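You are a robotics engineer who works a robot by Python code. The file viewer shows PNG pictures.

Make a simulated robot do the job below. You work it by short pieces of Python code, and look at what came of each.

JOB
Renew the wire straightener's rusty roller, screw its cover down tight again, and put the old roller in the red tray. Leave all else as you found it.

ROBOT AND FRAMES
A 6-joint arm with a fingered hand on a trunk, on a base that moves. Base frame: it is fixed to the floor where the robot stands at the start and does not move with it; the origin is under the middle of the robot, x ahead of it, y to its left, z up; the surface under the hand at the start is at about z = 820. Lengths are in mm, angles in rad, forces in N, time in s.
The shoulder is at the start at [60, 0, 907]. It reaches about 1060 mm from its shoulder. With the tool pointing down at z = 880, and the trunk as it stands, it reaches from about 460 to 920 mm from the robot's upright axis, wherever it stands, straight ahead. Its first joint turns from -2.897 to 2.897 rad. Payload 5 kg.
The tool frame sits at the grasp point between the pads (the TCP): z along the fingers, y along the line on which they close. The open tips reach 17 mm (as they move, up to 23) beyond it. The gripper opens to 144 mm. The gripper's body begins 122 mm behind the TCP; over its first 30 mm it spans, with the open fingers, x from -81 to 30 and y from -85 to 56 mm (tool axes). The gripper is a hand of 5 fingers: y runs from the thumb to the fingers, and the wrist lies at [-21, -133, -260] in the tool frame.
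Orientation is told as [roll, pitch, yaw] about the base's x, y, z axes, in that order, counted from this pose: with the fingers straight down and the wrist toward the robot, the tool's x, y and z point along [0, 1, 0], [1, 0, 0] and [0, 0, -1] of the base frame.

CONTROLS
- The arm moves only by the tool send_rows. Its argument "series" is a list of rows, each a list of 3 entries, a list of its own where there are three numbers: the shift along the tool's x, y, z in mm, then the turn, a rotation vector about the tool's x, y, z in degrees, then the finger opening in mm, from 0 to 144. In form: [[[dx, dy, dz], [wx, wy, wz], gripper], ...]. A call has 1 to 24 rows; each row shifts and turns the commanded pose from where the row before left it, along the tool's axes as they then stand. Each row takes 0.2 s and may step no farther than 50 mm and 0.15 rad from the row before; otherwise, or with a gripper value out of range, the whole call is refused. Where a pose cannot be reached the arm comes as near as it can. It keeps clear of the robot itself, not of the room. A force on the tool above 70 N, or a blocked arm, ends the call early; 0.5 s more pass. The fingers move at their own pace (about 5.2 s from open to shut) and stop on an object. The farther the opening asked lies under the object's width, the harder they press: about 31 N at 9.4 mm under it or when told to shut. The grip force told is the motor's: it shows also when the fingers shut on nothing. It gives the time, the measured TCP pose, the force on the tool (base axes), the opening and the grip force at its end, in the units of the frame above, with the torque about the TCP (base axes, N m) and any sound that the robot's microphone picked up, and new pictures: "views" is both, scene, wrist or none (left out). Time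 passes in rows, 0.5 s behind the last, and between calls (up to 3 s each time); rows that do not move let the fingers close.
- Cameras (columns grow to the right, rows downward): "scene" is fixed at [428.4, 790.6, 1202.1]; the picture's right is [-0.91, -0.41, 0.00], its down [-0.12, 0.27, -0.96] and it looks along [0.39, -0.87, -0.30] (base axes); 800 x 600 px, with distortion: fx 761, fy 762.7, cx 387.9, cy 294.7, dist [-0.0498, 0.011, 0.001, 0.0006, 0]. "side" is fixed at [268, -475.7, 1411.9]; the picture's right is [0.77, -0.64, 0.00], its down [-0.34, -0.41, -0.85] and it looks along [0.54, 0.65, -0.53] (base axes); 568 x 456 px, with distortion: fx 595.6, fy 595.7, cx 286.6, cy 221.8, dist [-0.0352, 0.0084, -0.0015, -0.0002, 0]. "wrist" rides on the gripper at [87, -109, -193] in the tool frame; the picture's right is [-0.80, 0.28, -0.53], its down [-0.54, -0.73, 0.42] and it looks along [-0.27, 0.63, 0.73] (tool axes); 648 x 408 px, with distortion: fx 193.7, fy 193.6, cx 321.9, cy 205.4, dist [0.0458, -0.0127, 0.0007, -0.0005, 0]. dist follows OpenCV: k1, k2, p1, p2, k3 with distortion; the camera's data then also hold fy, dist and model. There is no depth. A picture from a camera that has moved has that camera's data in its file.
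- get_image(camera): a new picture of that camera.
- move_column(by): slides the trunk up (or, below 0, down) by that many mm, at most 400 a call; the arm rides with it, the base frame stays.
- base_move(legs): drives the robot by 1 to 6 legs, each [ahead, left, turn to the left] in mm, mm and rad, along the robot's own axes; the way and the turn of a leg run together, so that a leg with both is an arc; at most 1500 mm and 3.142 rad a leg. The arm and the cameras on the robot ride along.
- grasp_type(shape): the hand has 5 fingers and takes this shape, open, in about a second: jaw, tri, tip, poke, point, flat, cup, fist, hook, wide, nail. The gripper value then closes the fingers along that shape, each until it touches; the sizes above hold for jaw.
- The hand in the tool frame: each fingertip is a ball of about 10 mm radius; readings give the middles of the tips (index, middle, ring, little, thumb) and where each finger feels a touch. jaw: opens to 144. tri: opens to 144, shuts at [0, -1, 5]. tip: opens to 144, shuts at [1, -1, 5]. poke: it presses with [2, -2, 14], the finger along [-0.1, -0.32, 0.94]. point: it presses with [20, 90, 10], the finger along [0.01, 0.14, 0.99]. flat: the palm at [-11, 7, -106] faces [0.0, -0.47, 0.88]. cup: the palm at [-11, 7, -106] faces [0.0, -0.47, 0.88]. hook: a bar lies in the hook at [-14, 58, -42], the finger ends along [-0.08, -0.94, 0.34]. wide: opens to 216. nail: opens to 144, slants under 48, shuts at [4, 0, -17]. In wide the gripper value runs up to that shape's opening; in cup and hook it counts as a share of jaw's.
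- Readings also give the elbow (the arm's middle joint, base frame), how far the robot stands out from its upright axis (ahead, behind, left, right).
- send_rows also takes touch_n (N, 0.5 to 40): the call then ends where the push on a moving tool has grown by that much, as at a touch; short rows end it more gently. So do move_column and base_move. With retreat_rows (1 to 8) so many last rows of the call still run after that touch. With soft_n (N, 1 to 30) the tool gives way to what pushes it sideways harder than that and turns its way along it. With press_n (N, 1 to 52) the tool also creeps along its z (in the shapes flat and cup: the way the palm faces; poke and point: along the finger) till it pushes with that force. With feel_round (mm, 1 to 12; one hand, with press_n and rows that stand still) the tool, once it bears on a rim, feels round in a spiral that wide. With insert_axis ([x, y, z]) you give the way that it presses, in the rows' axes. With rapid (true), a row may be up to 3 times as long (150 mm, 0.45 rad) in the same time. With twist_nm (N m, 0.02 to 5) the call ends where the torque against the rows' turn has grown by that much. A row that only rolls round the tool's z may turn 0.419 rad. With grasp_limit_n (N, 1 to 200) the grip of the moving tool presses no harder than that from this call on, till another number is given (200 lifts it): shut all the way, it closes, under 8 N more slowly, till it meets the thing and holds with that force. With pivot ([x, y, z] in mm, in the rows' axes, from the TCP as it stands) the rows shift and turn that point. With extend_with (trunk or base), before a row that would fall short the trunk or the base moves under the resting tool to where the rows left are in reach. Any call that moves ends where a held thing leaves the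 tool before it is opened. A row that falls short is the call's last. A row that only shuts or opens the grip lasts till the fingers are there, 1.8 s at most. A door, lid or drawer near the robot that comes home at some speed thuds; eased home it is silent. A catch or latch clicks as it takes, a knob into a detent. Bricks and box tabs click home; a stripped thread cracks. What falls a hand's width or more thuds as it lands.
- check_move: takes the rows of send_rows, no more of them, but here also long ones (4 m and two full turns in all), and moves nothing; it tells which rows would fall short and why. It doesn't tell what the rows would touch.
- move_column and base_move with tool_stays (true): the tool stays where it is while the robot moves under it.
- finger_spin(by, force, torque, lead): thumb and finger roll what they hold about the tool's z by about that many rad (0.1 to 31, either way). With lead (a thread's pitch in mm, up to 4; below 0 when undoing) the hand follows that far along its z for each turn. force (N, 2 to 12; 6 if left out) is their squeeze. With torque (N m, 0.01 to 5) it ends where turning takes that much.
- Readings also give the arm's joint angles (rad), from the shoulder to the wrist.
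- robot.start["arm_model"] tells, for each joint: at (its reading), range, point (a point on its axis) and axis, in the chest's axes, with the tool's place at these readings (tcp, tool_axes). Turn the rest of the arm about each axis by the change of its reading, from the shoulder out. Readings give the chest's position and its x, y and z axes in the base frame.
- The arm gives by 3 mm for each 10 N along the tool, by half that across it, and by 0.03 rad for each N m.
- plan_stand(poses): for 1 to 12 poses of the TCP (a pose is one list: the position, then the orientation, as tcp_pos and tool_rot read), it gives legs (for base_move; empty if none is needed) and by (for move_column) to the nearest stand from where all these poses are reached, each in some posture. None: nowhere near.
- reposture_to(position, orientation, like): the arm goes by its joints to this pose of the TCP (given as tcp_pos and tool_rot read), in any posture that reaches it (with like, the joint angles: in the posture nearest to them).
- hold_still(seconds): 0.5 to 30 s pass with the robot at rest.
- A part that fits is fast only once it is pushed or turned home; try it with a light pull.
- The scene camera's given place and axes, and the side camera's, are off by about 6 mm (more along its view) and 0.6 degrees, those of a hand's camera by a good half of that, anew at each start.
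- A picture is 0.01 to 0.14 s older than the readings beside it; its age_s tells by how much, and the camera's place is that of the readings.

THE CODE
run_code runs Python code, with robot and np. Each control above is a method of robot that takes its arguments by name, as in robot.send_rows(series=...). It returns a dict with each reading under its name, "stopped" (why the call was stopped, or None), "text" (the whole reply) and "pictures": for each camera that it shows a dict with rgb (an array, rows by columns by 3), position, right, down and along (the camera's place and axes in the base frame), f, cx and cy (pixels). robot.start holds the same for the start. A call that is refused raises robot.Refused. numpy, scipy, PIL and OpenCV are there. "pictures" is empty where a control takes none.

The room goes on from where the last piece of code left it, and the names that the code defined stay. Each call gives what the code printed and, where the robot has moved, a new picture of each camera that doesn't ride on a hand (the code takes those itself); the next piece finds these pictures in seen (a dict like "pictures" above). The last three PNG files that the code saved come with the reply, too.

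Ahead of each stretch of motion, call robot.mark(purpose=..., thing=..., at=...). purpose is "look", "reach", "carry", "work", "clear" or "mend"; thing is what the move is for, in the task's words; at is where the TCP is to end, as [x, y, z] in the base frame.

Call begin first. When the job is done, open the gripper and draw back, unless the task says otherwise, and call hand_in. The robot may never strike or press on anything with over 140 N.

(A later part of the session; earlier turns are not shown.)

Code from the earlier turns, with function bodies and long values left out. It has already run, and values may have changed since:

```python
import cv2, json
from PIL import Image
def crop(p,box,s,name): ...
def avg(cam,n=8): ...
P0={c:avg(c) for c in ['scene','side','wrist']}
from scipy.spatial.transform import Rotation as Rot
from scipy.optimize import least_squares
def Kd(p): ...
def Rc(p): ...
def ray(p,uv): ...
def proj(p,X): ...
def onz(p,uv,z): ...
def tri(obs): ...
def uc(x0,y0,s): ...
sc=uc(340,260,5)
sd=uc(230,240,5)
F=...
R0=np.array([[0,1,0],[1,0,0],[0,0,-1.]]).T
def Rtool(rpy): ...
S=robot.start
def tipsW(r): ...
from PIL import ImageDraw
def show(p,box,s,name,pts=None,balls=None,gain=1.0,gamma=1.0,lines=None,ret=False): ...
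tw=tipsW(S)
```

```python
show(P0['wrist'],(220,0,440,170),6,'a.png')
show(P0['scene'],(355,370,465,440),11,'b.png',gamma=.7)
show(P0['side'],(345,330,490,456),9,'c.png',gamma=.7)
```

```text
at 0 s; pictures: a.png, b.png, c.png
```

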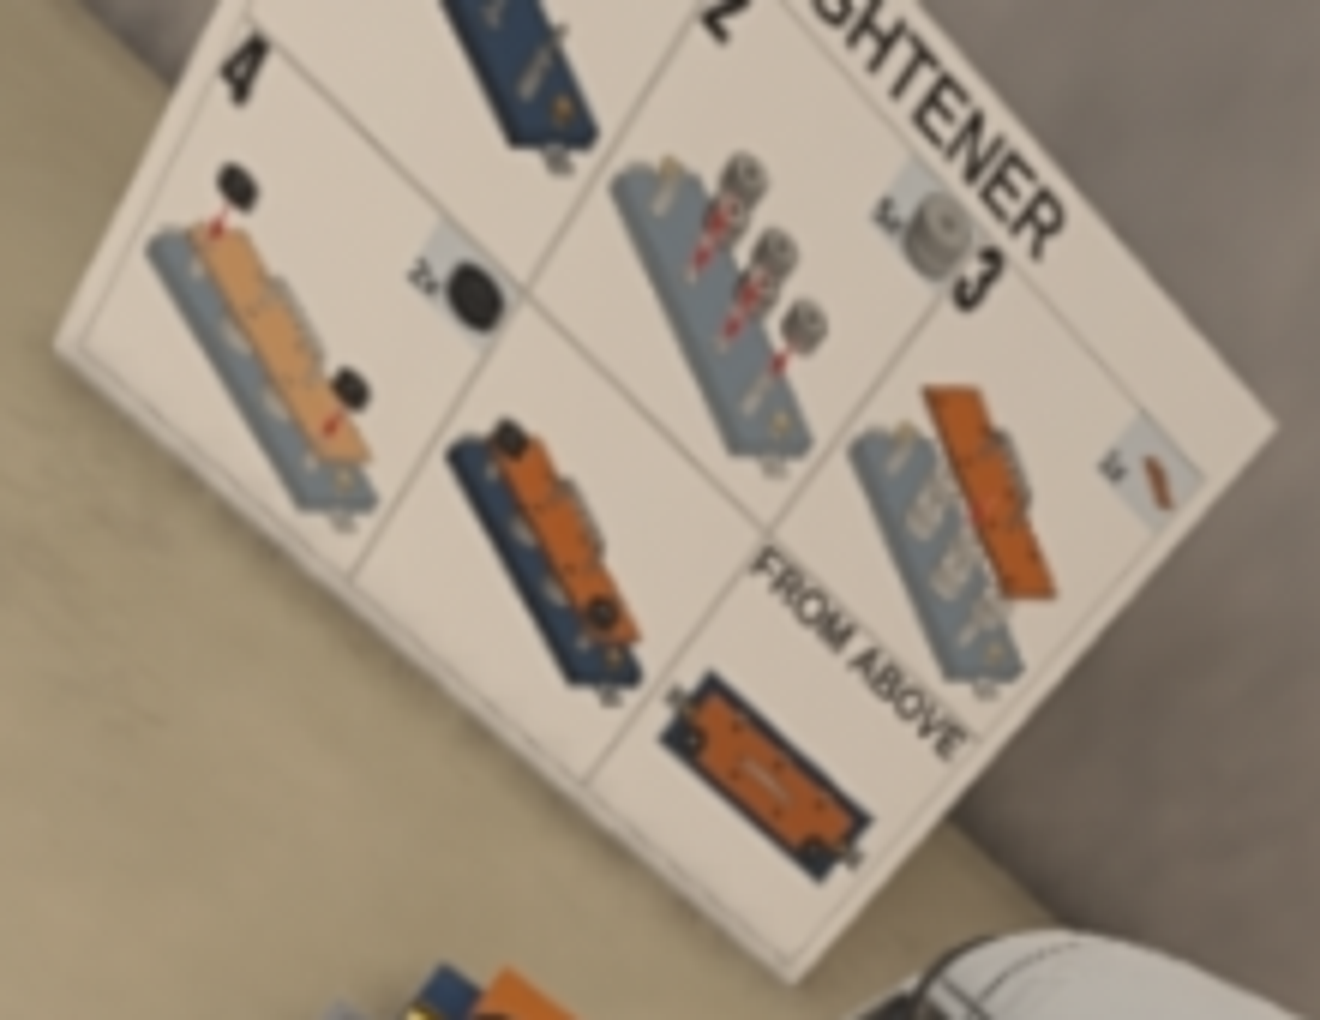

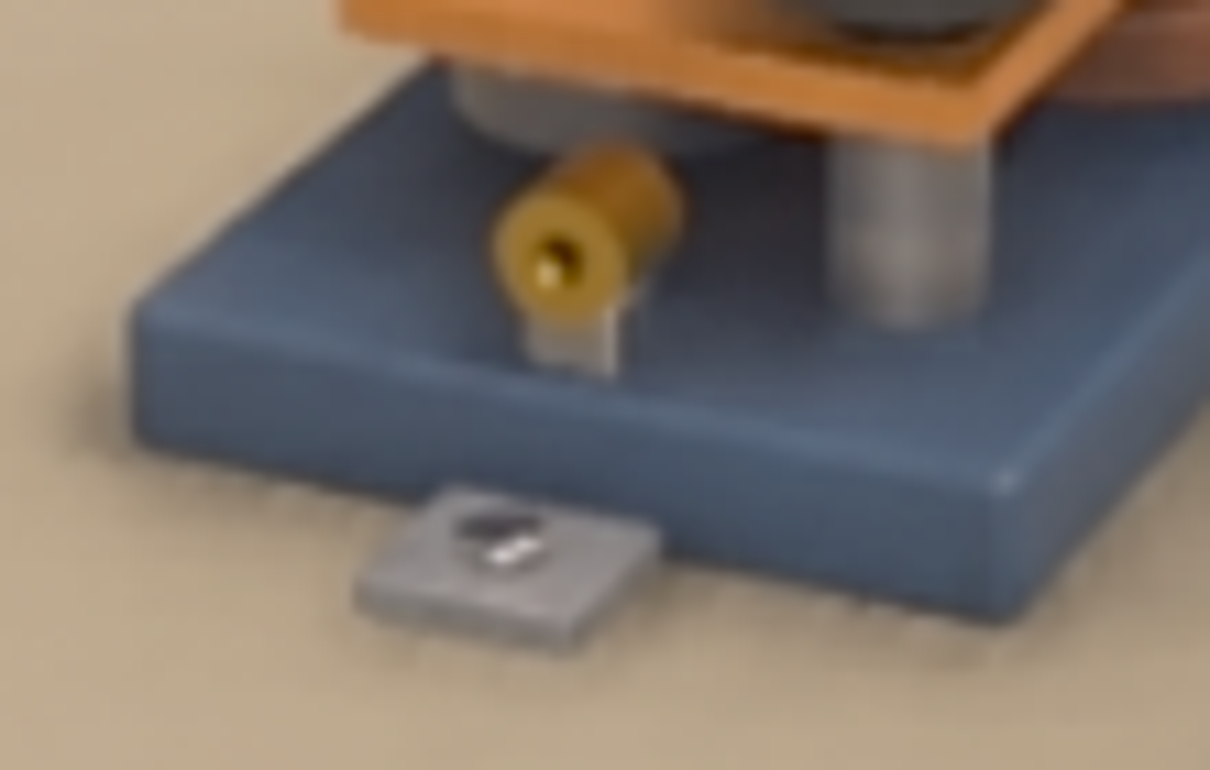

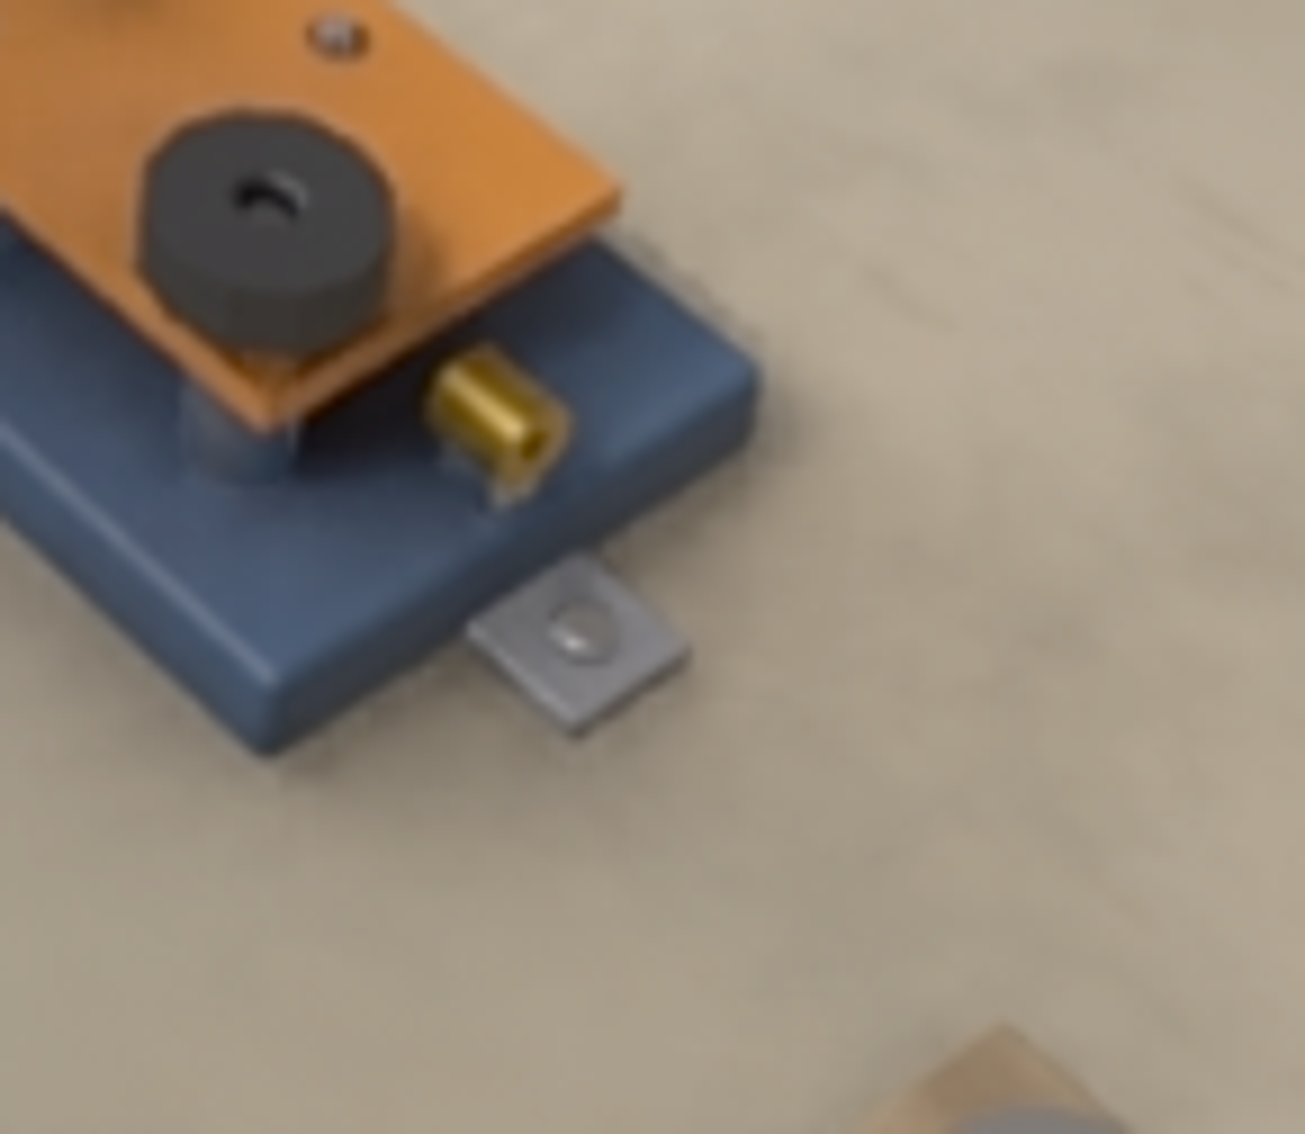

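```python
# observations: (camname, picture, pointname or xyz, uv, sigma)
OBS=[]
def add(cam,p,f,d,sig=0.5):
    for k,v in d.items(): OBS.append((cam,p,k,np.array(f(*v)),sig))
KN={}
for i,n in enumerate(['i0','m0','r0','l0','t0']): KN[n]=tw[i]
add('scene',P0['scene'],uc(490,190,6),{'i0':(177,625),'t0':(1133,707)},1.0)
add('side',P0['side'],uc(110,220,7),{'i0':(968,325),'m0':(1052,393),'r0':(1137,428),'t0':(178,720)},1.0)
add('wrist',P0['wrist'],uc(260,160,6),{'i0':(417,237),'m0':(489,292),'r0':(574,328)},0.8)
add('scene',P0['scene'],uc(0,140,4),{'BTR':(863,47),'BBR':(1263,818),'BBL':(298,1405),'G1':(481,700),'G2':(808,568),'G3':(316,1360),'G4':(705,1128),'G5':(1005,947),'G6':(1241,808),'N2':(459,762),'N3':(227,999),'N4':(498,985)})
add('side',P0['side'],uc(280,35,5),{'BTR':(1266,385),'BBR':(797,1257),'BBL':(27,738),'G1':(403,553),'G2':(668,692),'G4':(251,866),'G5':(495,1028),'G6':(783,1222),'N2':(360,571),'N3':(171,557),'N4':(256,686)})
add('wrist',P0['wrist'],uc(220,0,6),{'BTR':(1278,426),'BBR':(792,980),'BBL':(54,345),'G1':(522,291),'G2':(768,530),'G3':(80,347),'G4':(351,579),'G5':(584,780),'G6':(789,955),'N2':(474,297),'N3':(237,187),'N4':(349,388)})
add('scene',P0['scene'],uc(380,290,9),{'cFL':(51,713),'cNL':(575,803),'pFL':(290,594),'pFR':(684,267),'pNL':(688,550),'pNR':(869,383),'nL':(520,595),'nR':(1040,131),'cNR':(1155,232)})
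add('side',P0['side'],uc(265,255,8),{'cFL':(308,68),'pFL':(412,208),'pFM':(660,408),'pFR':(939,633),'pNL':(348,394),'pNR':(608,619),'nR':(879,772),'cNR':(880,960),'cFR':(1194,766)})
add('wrist',P0['wrist'],uc(260,150,10),{'cFL':(445,108),'cNL':(300,312),'pFL':(590,270),'nL':(441,266),'tb1':(115,228),'tb2':(165,168)})
add('scene',P0['scene'],uc(355,370,11),{'tb1':(572,624),'tb2':(357,586)})
def corr(p,c,cam):
    q=dict(p); R=Rc(p)
    q['position']=np.array(p['position'])+R.T@c[:3]
    R2=Rot.from_rotvec(c[3:6]).as_matrix()@R
    q['right'],q['down'],q['along']=R2
    return q
CAMS=['scene','side','wrist']
EXTRA=[]
def ba(verbose=True):
    names=sorted({o[2] for o in OBS if o[2] not in KN})
    X0=[]
    for n in names:
        ob=[(o[1],o[3]) for o in OBS if o[2]==n]
        X0.append(tri(ob)[0] if len({o[0] for o in OBS if o[2]==n})>1 else onz(*ob[0],870))
    def res(x,split=False):
        C={c:x[6*i:6*i+6] for i,c in enumerate(CAMS)}
        X={n:x[18+3*i:21+3*i] for i,n in enumerate(names)}; X.update(KN)
        r=[];cache={}
        for cam,p,n,uv,s in OBS:
            if id(p) not in cache: cache[id(p)]=corr(p,C[cam],cam)
            r+=list((proj(cache[id(p)],X[n])[0]-uv)/s)
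        if split: return C,X,np.array(r).reshape(-1,2)
        for c in CAMS:
            k=.58 if c=='wrist' else 1
            r+=list(C[c][:3]/(np.array([4,4,7])*k))+list(C[c][3:]/(np.radians(.45)*k))
        for e in EXTRA: r+=list(e(X))
        return np.array(r)
    s=least_squares(res,np.r_[np.zeros(18),np.ravel(X0)],x_scale=np.r_[([1]*3+[.002]*3)*3,np.ones(3*len(names))],loss='soft_l1')
    C,X,r=res(s.x,True)
    cov=np.linalg.pinv(s.jac.T@s.jac); sdv=np.sqrt(np.diag(cov))
    if verbose:
        for c in CAMS: print(c,C[c][:3],np.round(np.degrees(C[c][3:]),2).tolist())
        for i,n in enumerate(names): print(n,X[n],sdv[18+3*i:21+3*i])
        for o,e in zip(OBS,r):
            if np.abs(e).max()>1.5: print('res',o[0],o[2],e)
    return C,X
def flat(X):
    z=np.array([X[k][2] for k in ['cFL','cNL','cNR','cFR','pFL','pFM','pFR','pNL','pNR']])
    return np.r_[(z-z.mean())/.4,(X['nL'][2]-X['nR'][2])/.3,(X['BBL'][2]-X['BBR'][2])/.3,(X['G3'][2]-X['G6'][2])/.3,(X['G1'][2]-X['G2'][2])/.3,(X['G4'][2]-X['G5'][2])/.3]
EXTRA.append(flat)
C,X=ba()
```

```text
scene [ -1.4   0.5 -12.8] [0.3, 0.46, -0.74]
side [ 3.1 -1.8 -0.5] [0.27, 0.24, 0.51]
wrist [-0.2 -2.2  1. ] [0.08, -0.03, -0.22]
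BBL [949.5 362.2 823.1] [2.8 2.6 2. ]
BBR [925.7 -56.  823.1] [2.5 1.6 1.9]
BTR [1075.7  -64.9 1082.1] [3.3 2.  1.9]
G1 [1008.9  216.3  943.1] [3.  2.2 1.7]
G2 [1002.1   81.9  943.1] [2.8 1.8 1.7]
G3 [951.8 353.1 829.6] [2.8 2.6 1.9]
G4 [943.8 220.3 830.1] [2.6 2.  1.9]
G5 [936.4  86.4 830.2] [2.5 1.7 1.9]
G6 [928.9 -46.7 829.6] [2.5 1.6 1.9]
N2 [1003.9  231.9  931. ] [2.9 2.2 1.8]
N3 [993.6 326.5 904. ] [3.  2.5 1.8]
N4 [976.  256.3 881.4] [2.8 2.2 1.8]
cFL [756.9  79.5 867.4] [1.4 1.3 1.2]
cFR [ 746.6 -152.2  867.6] [1.7 1.5 1.2]
cNL [685.4  83.1 867.5] [1.2 1.3 1.2]
cNR [ 677.9 -149.1  867.4] [1.3 1.3 1.2]
nL [699.1  66.  886. ] [1.2 1.3 1.1]
nR [ 691.7 -133.3  886. ] [1.3 1.3 1.1]
pFL [743.3  33.9 867.6] [1.3 1.1 1.2]
pFM [740.7 -35.1 867.6] [1.6 1.4 1.2]
pFR [ 737.4 -105.2  867.6] [1.4 1.3 1.2]
pNL [699.9   1.2 867.8] [1.2 1.2 1.1]
pNR [697.  -68.5 867.6] [1.2 1.2 1.2]
tb1 [713.4 121.5 823.1] [1.4 1.5 1.6]
tb2 [737.1 120.4 822. ] [1.5 1.6 1.6]
res wrist G6 [0.2 1.8]
at 0 s; pictures: none, as the robot has not moved
```

```python
def cp(p,cam): return corr(p,C[cam],cam)
Q={c:cp(P0[c],c) for c in CAMS}
def circ(c,r,z=None):
    t=np.linspace(0,2*np.pi,48); z=c[2] if z is None else z
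    return np.stack([c[0]+r*np.cos(t),c[1]+r*np.sin(t),z+0*t],1)
f=uc(290,220,4)
for n,uv in dict(a=(82,243),b=(280,281),c=(476,202)).items(): print('tray bottom',onz(Q['scene'],f(*uv),820))
for z in [850,855]:
  for n,uv in dict(a=(78,174),b=(280,208),c=(477,131),d=(283,102)).items(): print('tray top',onz(Q['scene'],f(*uv),z))
for uv in [(850,305),(1072,335),(1129,260)]: print('pad bottom',onz(Q['scene'],sc(*uv),820))
for uv in [(850,285),(1072,315),(1129,241)]: print('pad top',onz(Q['scene'],sc(*uv),826))
print('pad side',onz(Q['side'],uc(345,330,9)(1005,1022),826))
for z in [846,848,850,852]: print('spare',onz(Q['scene'],sc(994,188),z))
print('hL',tri([(Q['scene'],uc(380,290,9)(533,285)),(Q['side'],uc(265,255,8)(428,195))]))
print('hR',tri([(Q['scene'],uc(380,290,9)(744,122)),(Q['side'],uc(265,255,8)(735,428))]))
print('hRb',tri([(Q['scene'],uc(380,290,9)(743,342)),(Q['side'],uc(265,255,8)(725,577))]))
L=[]
for n in ['nL','nR']:
    L+=[circ(X[n],17,886),circ(X[n],17,873),circ(X[n],4,886),circ(X[n],8,836)]
for n in ['pNL','pNR']: L+=[circ(X[n],18,838),circ(X[n],4,867.5)]
show(Q['scene'],(380,290,530,410),9,'a.png',lines=L,gamma=.7)
show(Q['side'],(265,255,425,390),8,'b.png',lines=L,gamma=.7)
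show(Q['scene'],(500,280,580,335),14,'c.png',gamma=.8)
```

```text
tray bottom [1093.5 -336.   820. ]
tray bottom [ 984.8 -316.6  820. ]
tray bottom [ 954.3 -462.5  820. ]
tray top [1097.8 -342.6  850. ]
tray top [ 988.  -324.9  850. ]
tray top [ 959.9 -477.7  850. ]
tray top [1070.6 -496.6  850. ]
tray top [1088.3 -326.5  855. ]
tray top [ 980.1 -309.1  855. ]
tray top [ 952.4 -459.7  855. ]
tray top [1061.6 -478.4  855. ]
pad bottom [ 704.2 -258.4  820. ]
pad bottom [ 636.5 -256.9  820. ]
pad bottom [ 634.9 -331.1  820. ]
pad top [ 704.7 -259.4  826. ]
pad top [ 637.  -257.4  826. ]
pad top [ 635.3 -331.7  826. ]
pad side [ 705.4 -259.6  826. ]
spare [ 673.1 -307.6  846. ]
spare [ 671.7 -301.5  848. ]
spare [ 670.4 -295.3  850. ]
spare [ 669.  -289.1  852. ]
hL (array([720. ,   3.6, 902.4]), [1.1, 1.1])
hR (array([717.7, -74.1, 902. ]), [0.4, 0.4])
hRb (array([717.8, -74.5, 869.2]), [0.0, 0.0])
at 0 s; pictures: a.png, b.png, c.png
```

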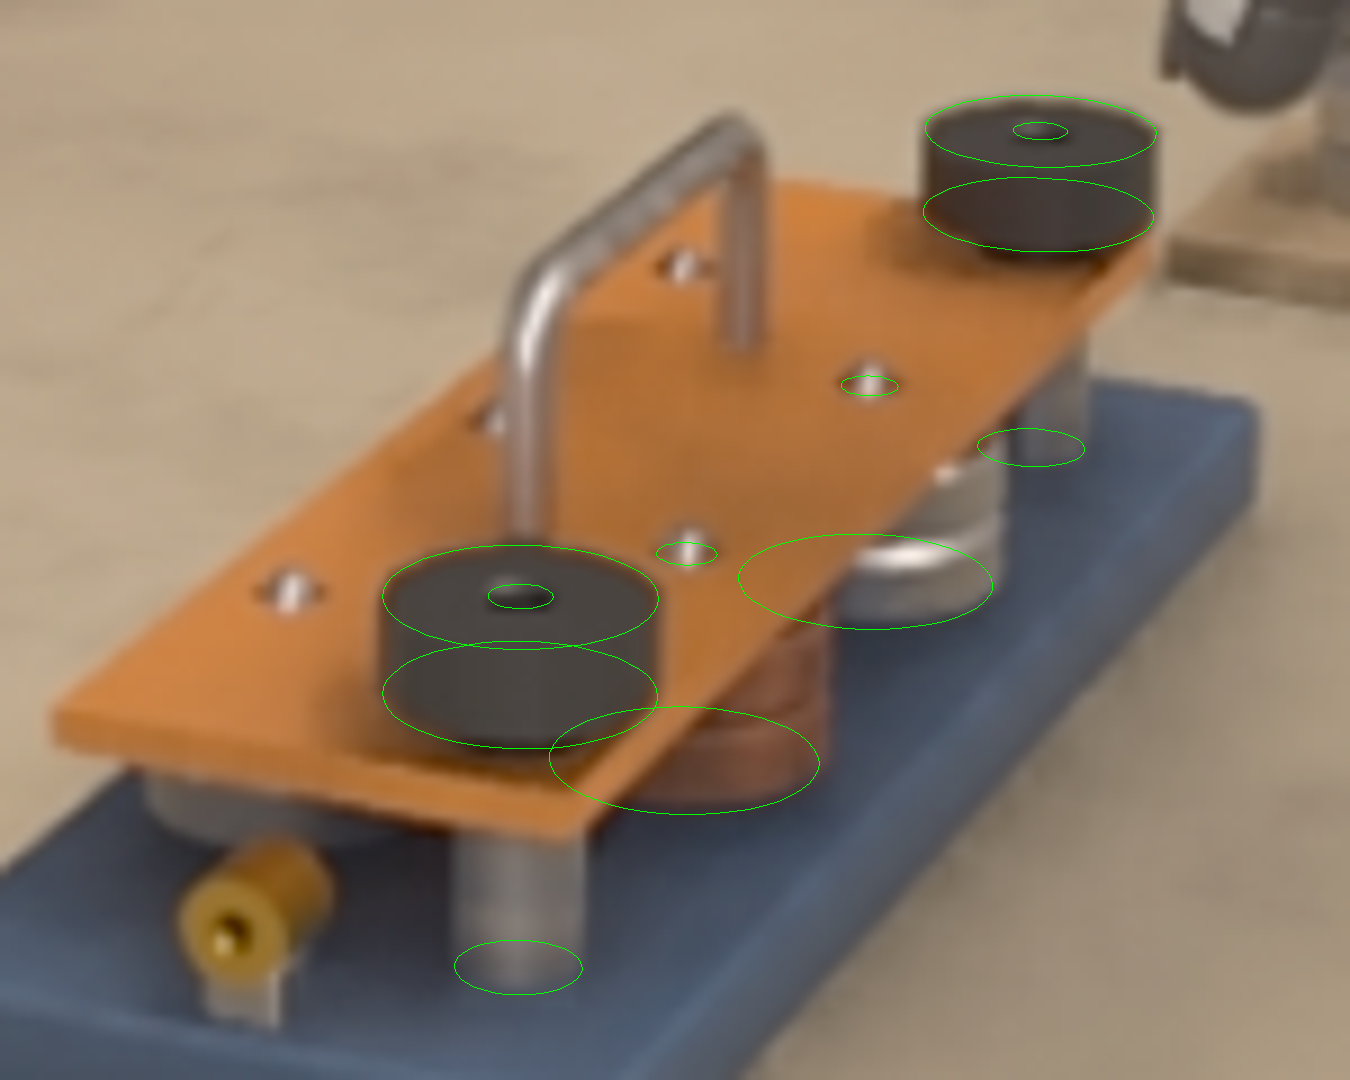

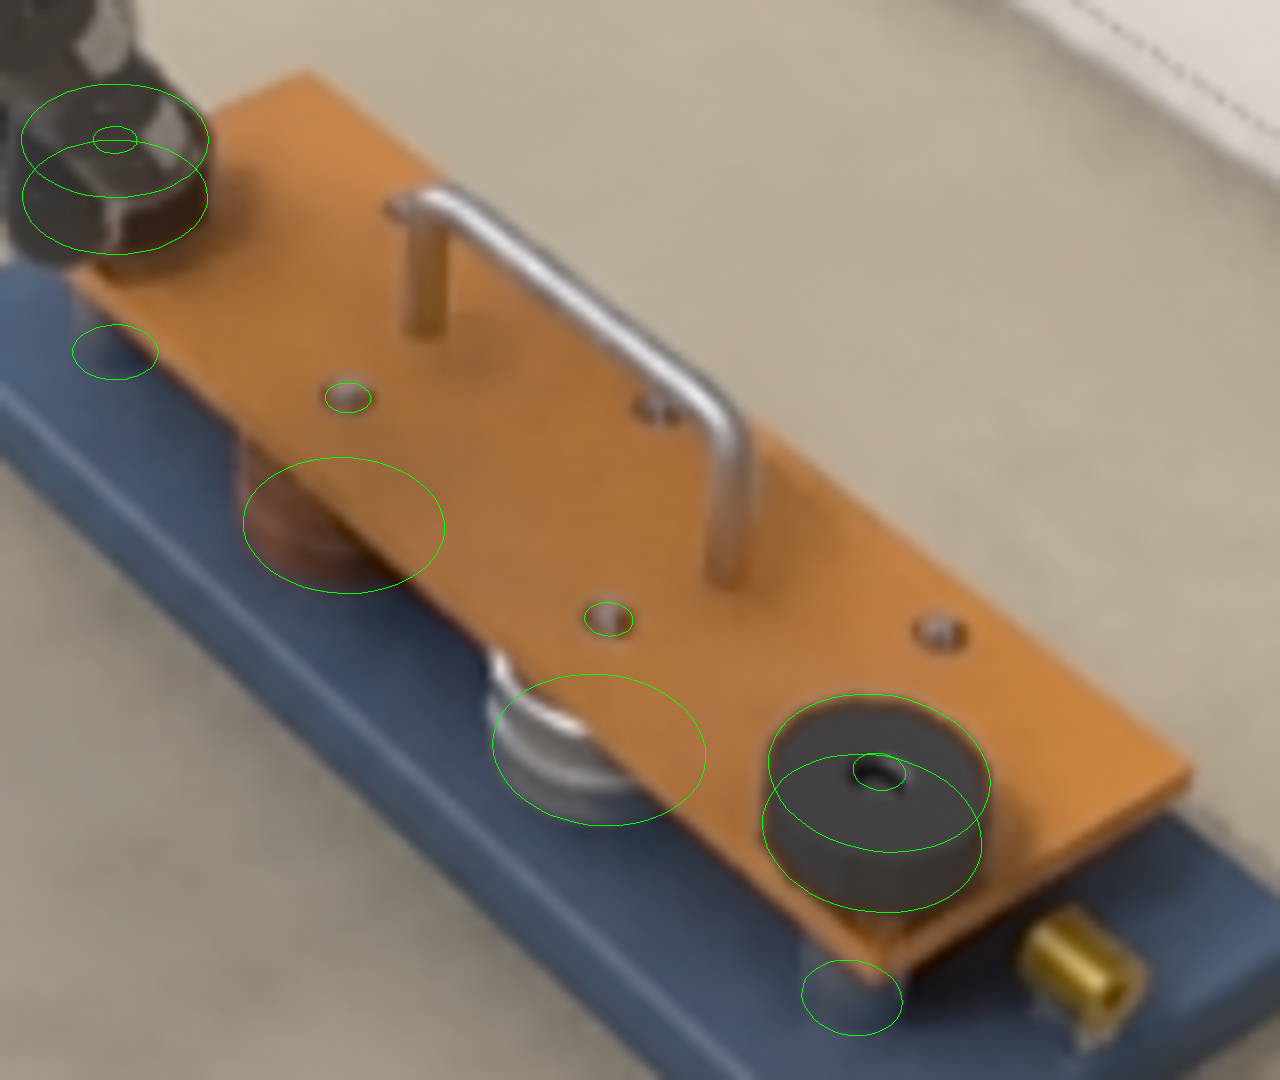

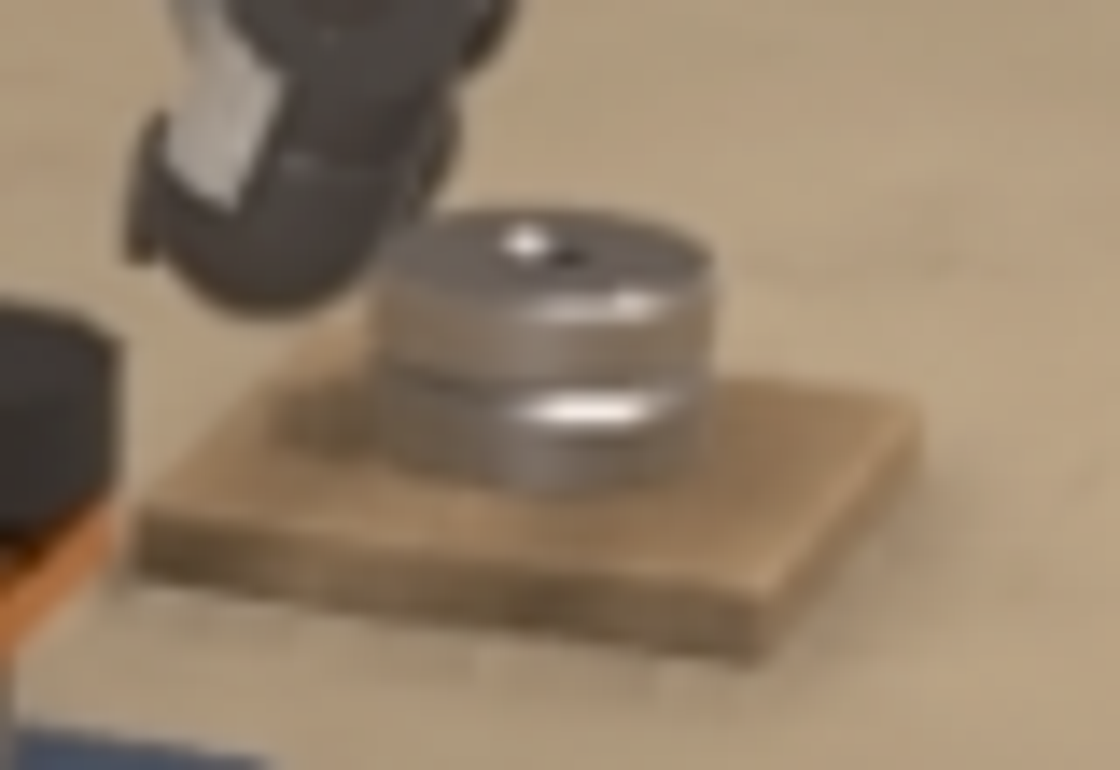

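```python
LOG=[]
def rep(r,full=False):
    global cur
    cur=r; LOG.append({k:v for k,v in r.items() if k!='pictures'})
    if full: print(r['text'])
    else:
        skip=('joint angles','elbow','trunk travel','robot x','stands out','chest','shape')
        print(' | '.join(l for l in r['text'].split('\n') if not l.startswith(skip)))
    return r
cur=robot.start
print('table edge',onz(Q['scene'],(474,598),820),onz(Q['scene'],(654,266),820))
robot.mark(purpose='reach',thing='left cover nut',at=[699,66,886])
r=rep(robot.grasp_type(shape='tip'),True)
```

```text
table edge [562.8 350.5 820. ] [ 534.2 -657.2  820. ]
clock: 0.9
tcp_pos: [538.5, 19.9, 961.2]
tool_rot: [0.0, 0.0, -0.003]
contact_force: [-0.6, -0.2, 0.1]
moment: [-0.02, -0.02, 0.01]
grip_width: 140.0
grip_force: 0.0
shape: tip
fingertips: [[-0.7, 75.9, 6.1], [-13.8, -5.1, -61.6], [-35.5, -11.8, -75.0], [-52.1, -12.7, -80.4], [-0.4, -83.1, 2.7]]
joint angles: [0.005, -0.297, 0.0, 2.047, -0.225, 0.867, -0.234]
elbow: [-5.6, -1.1, 1256.0]
trunk travel left (down, up): [-316.0, 274.0]
robot x, y, heading: [0.1, -3.4, 0.006]
stands out: [628.0, 319.0, 319.0, 319.0]
chest position: [-0.0, 0.6, 907.2]
chest axes: [[1.0, 0.0, -0.0003], [0.0, 1.0, -0.0004], [0.0003, 0.0004, 1.0]]
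at 1 s; pictures: scene, side
```

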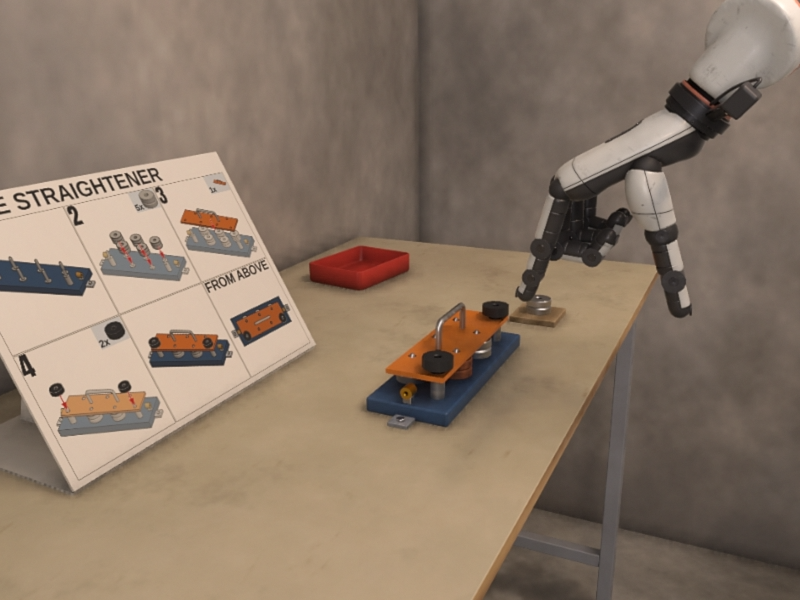

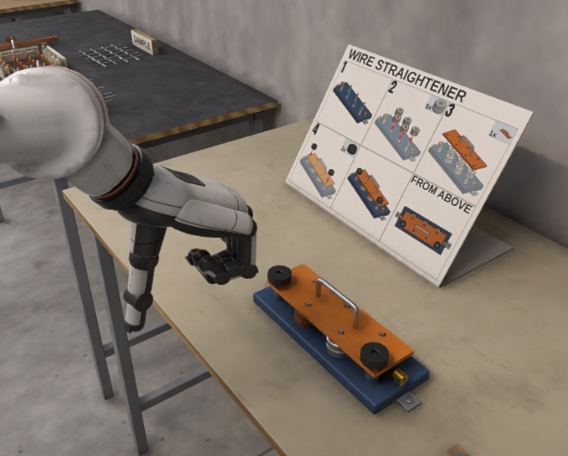

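```python
from scipy.spatial.transform import Slerp
P1={c:avg(c) for c in CAMS}; S1=cur
CMD={'p':np.array(cur['tcp_pos'],float),'R':Rtool([0.001,0,-0.002]),'g':144.}
def make_rows(wps,rpy=None,g=None,n=None,step=30,p0=None,Rs=None,blend=25,gfirst=True):
    p0=np.array(CMD['p'] if p0 is None else p0,float); Rs=CMD['R'] if Rs is None else Rs
    Re=Rs if rpy is None else Rtool(rpy); g=CMD['g'] if g is None else g
    W=[p0]+[np.array(w,float) for w in wps]
    pts=[W[0]]
    for i in range(1,len(W)-1):
        a,b,c=W[i-1],W[i],W[i+1]; la,lc=np.linalg.norm(b-a),np.linalg.norm(c-b)
        A=b+(a-b)*min(blend/la,.5); Cc=b+(c-b)*min(blend/lc,.5)
        for t in np.linspace(0,1,12): pts.append((1-t)**2*A+2*t*(1-t)*b+t*t*Cc)
    pts.append(W[-1]); pts=np.array(pts)
    s=np.r_[0,np.cumsum(np.linalg.norm(np.diff(pts,axis=0),axis=1))]
    rv=Rot.from_matrix(Rs.T@Re).as_rotvec()
    if n is None: n=int(max(1,np.ceil(1.3*s[-1]/step),np.ceil(1.3*np.linalg.norm(rv)/.12)))
    n=min(n,24)
    t=np.linspace(0,1,n+1); u=.4*t+.6*(3*t*t-2*t**3)
    rows=[];pp=p0;RR=Rs
    for k in range(1,n+1):
        q=np.array([np.interp(u[k]*s[-1],s,pts[:,j]) for j in range(3)]) if s[-1]>1e-9 else p0
        Rk=Rs@Rot.from_rotvec(rv*u[k]).as_matrix()
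        rows.append([(RR.T@(q-pp)).round(3).tolist(),np.degrees(Rot.from_matrix(RR.T@Rk).as_rotvec()).round(4).tolist(),float(g)])
        pp,RR=q,Rk
    return rows,pp,RR,g
def go(wps,rpy=None,g=None,n=None,step=30,blend=25,still=0,**kw):
    rows,p,R,g=make_rows(wps,rpy,g,n,step,blend=blend)
    rows+= [[[0,0,0],[0,0,0],float(g)]]*still
    r=robot.send_rows(series=rows,**kw)
    CMD.update(p=p,R=R,g=g)
    if r['stopped']: CMD['p']=np.array(r['tcp_pos'],float); print('STOPPED',r['stopped'])
    rep(r); print('cmd',CMD['p'])
    return r
def sync(): CMD['p']=np.array(cur['tcp_pos'],float)
def chk(p,rpy):
    R=CMD['R']; row=[(R.T@(np.array(p)-CMD['p'])).tolist(),np.degrees(Rot.from_matrix(R.T@Rtool(rpy)).as_rotvec()).tolist(),60]
    print(p,rpy,robot.check_move(series=[row])['text'])
for p,rpy in [([699,66,886],[0,0,0]),([692,-133,886],[0,0,0]),([670,-295,845],[0,0,0]),([850,-40,865],[0,0,-.04]),([610,60,838],[0,0,0]),([1005,-375,850],[0,0,-.36]),([1005,-375,850],[0,-.4,-.36]),([1005,-375,850],[0,-.7,-.36])]: chk(p,rpy)
print(robot.plan_stand(poses=[[1020,-395,845,0,0,-.36],[700,1,855,0,0,0],[670,-295,845,0,0,0]])['text'])
show(cp(P1['side'],'side'),(245,245,365,335),10,'a.png',lines=[circ(X['nL'],17.5,886),circ(X['nL'],4,886)],gamma=.7)
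```

```text
[699, 66, 886] [0, 0, 0] every row is in reach
fingertips at the last pose, as now bent (base frame): [[774.0, 65.0, 881.0], [693.0, 52.0, 948.0], [687.0, 29.0, 962.0], [685.0, 13.0, 967.0], [615.0, 65.0, 884.0]]
[692, -133, 886] [0, 0, 0] every row is in reach
fingertips at the last pose, as now bent (base frame): [[768.0, -134.0, 881.0], [687.0, -147.0, 948.0], [681.0, -170.0, 962.0], [679.0, -186.0, 967.0], [609.0, -134.0, 884.0]]
[670, -295, 845] [0, 0, 0] every row is in reach
fingertips at the last pose, as now bent (base frame): [[746.0, -296.0, 840.0], [665.0, -309.0, 907.0], [659.0, -332.0, 921.0], [657.0, -348.0, 926.0], [587.0, -296.0, 843.0]]
[850, -40, 865] [0, 0, -0.04] every row is in reach
fingertips at the last pose, as now bent (base frame): [[925.0, -43.0, 860.0], [844.0, -53.0, 927.0], [837.0, -76.0, 941.0], [835.0, -92.0, 946.0], [767.0, -37.0, 863.0]]
[610, 60, 838] [0, 0, 0] every row is in reach
fingertips at the last pose, as now bent (base frame): [[685.0, 59.0, 833.0], [604.0, 46.0, 900.0], [598.0, 23.0, 914.0], [596.0, 7.0, 919.0], [526.0, 59.0, 836.0]]
[1005, -375, 850] [0, 0, -0.36] would fall short: row 1 (row 1: the arm is stretched; short by 167.0 mm and 0.105 rad; no clear posture reaches the last pose from here; it does with the base 200.0 mm ahead and 0.0 to the left and the trunk moved by 150.0; with extend_with the robot looks for a place from which the rows are in reach)
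fingertips at the last pose, as now bent (base frame): [[1076.0, -402.0, 846.0], [996.0, -386.0, 913.0], [982.0, -405.0, 927.0], [975.0, -419.0, 932.0], [927.0, -346.0, 848.0]]
[1005, -375, 850] [0, -0.4, -0.36] would fall short: row 1 (row 1: the arm is stretched; short by 50.0 mm and 0.035 rad; no clear posture reaches the last pose from here; it does with the base 71.0 mm ahead and -71.0 to the left; with extend_with the robot looks for a place from which the rows are in reach)
fingertips at the last pose, as now bent (base frame): [[1073.0, -401.0, 876.0], [974.0, -377.0, 906.0], [956.0, -395.0, 916.0], [947.0, -409.0, 920.0], [935.0, -349.0, 816.0]]
[1005, -375, 850] [0, -0.7, -0.36] every row is in reach
fingertips at the last pose, as now bent (base frame): [[1063.0, -397.0, 896.0], [960.0, -372.0, 895.0], [939.0, -389.0, 902.0], [929.0, -402.0, 904.0], [948.0, -354.0, 796.0]]
legs: [[225.0, -150.0, 0.0]]
by: 100.0
at 1 s; pictures: scene, side, a.png
```

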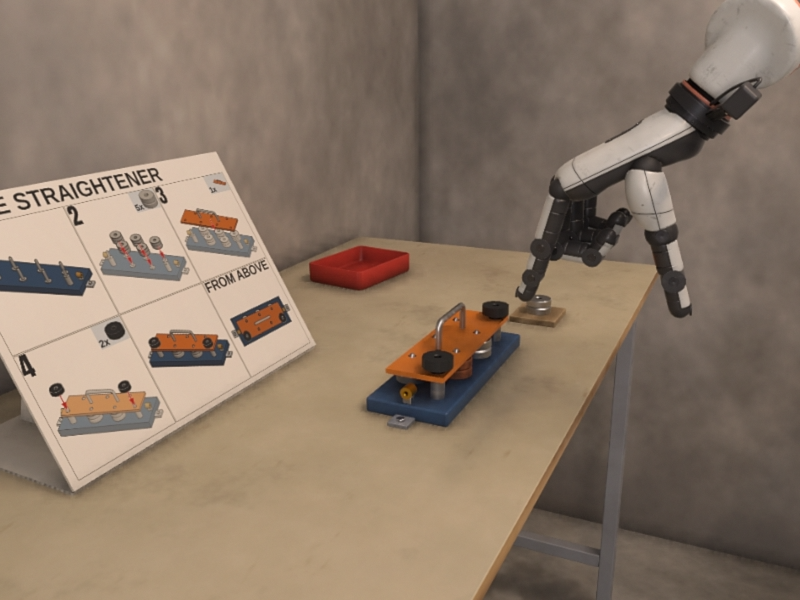

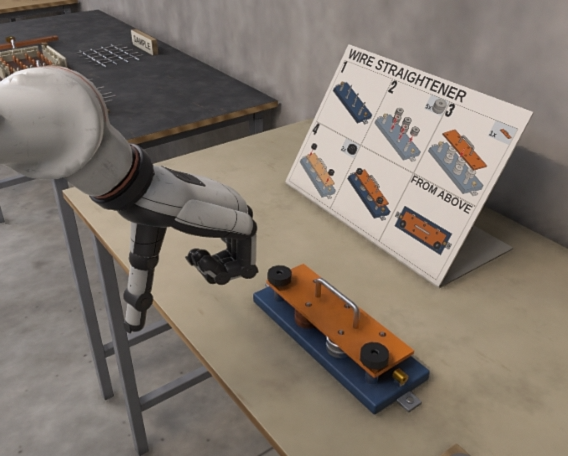

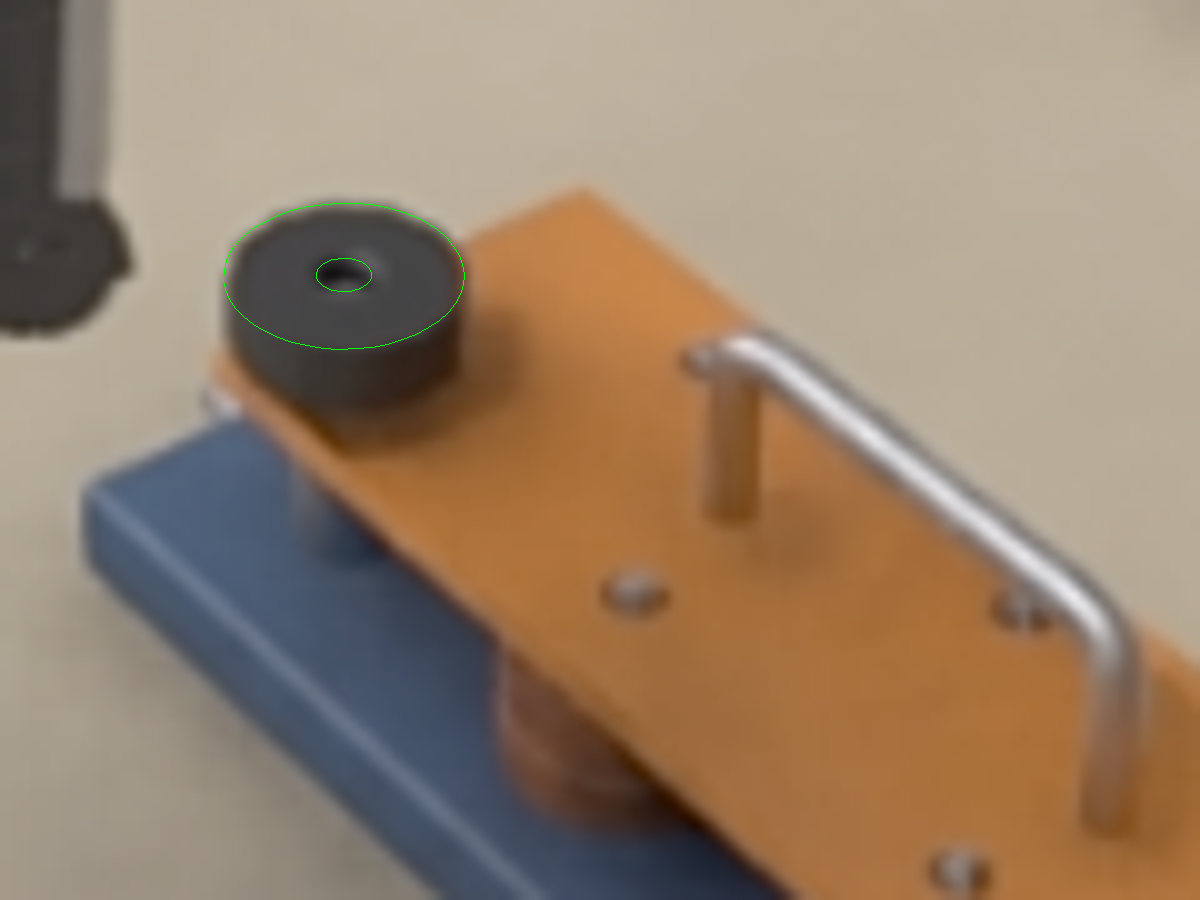

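```python
add('side',P1['side'],uc(245,245,10),{'nL':(347,273)})
robot.mark(purpose='reach',thing='left cover nut',at=[700,66,885])
r=go([[700,66,950],[700,66,910]],rpy=[0,0,0],g=54,n=14,blend=60)
P2={c:avg(c) for c in CAMS}; S2=cur
tw2=tipsW(cur); print(tw2)
L=[circ(X['nL'],17.5,886),circ(X['nL'],4,886)]
pp=[X[k] for k in ['cFL','cNL','pFL','pNL','tb1','tb2','pFM','pNR']]
show(cp(P2['scene'],'scene'),(380,290,500,390),10,'a.png',lines=L,balls=tw2[[0,4]],pts=tw2[[0,4]],gamma=.6)
show(cp(P2['side'],'side'),(230,215,350,315),10,'b.png',lines=L,balls=tw2[[0,4]],pts=tw2[[0,4]],gamma=.6)
show(cp(P2['wrist'],'wrist'),(250,190,380,320),9,'c.png',lines=L,balls=tw2[[0,4]],pts=list(tw2[[0,4]])+pp,gamma=.6)
```

```text
clock: 4.8 | tcp_pos: [698.6, 65.9, 911.7] | tool_rot: [0.0, 0.0, -0.001] | contact_force: [-0.1, -0.4, 0.0] | moment: [0.0, -0.01, 0.01] | grip_width: 51.1 | grip_force: 0.1 | fingertips: [[-0.8, 36.6, 6.1], [-12.8, -5.3, -67.8], [-36.1, -9.7, -77.6], [-52.2, -12.1, -88.0], [-0.2, -37.9, 4.2]] | joints allow a turn about the tool's z of: [1.92, -1.92]
cmd [700.  66. 910.]
[[735.2  65.1 905.6]
 [693.3  53.1 979.5]
 [688.9  29.8 989.3]
 [686.4  13.7 999.7]
 [660.7  65.7 907.5]]
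at 5 s; pictures: scene, side, a.png, b.png, c.png
```

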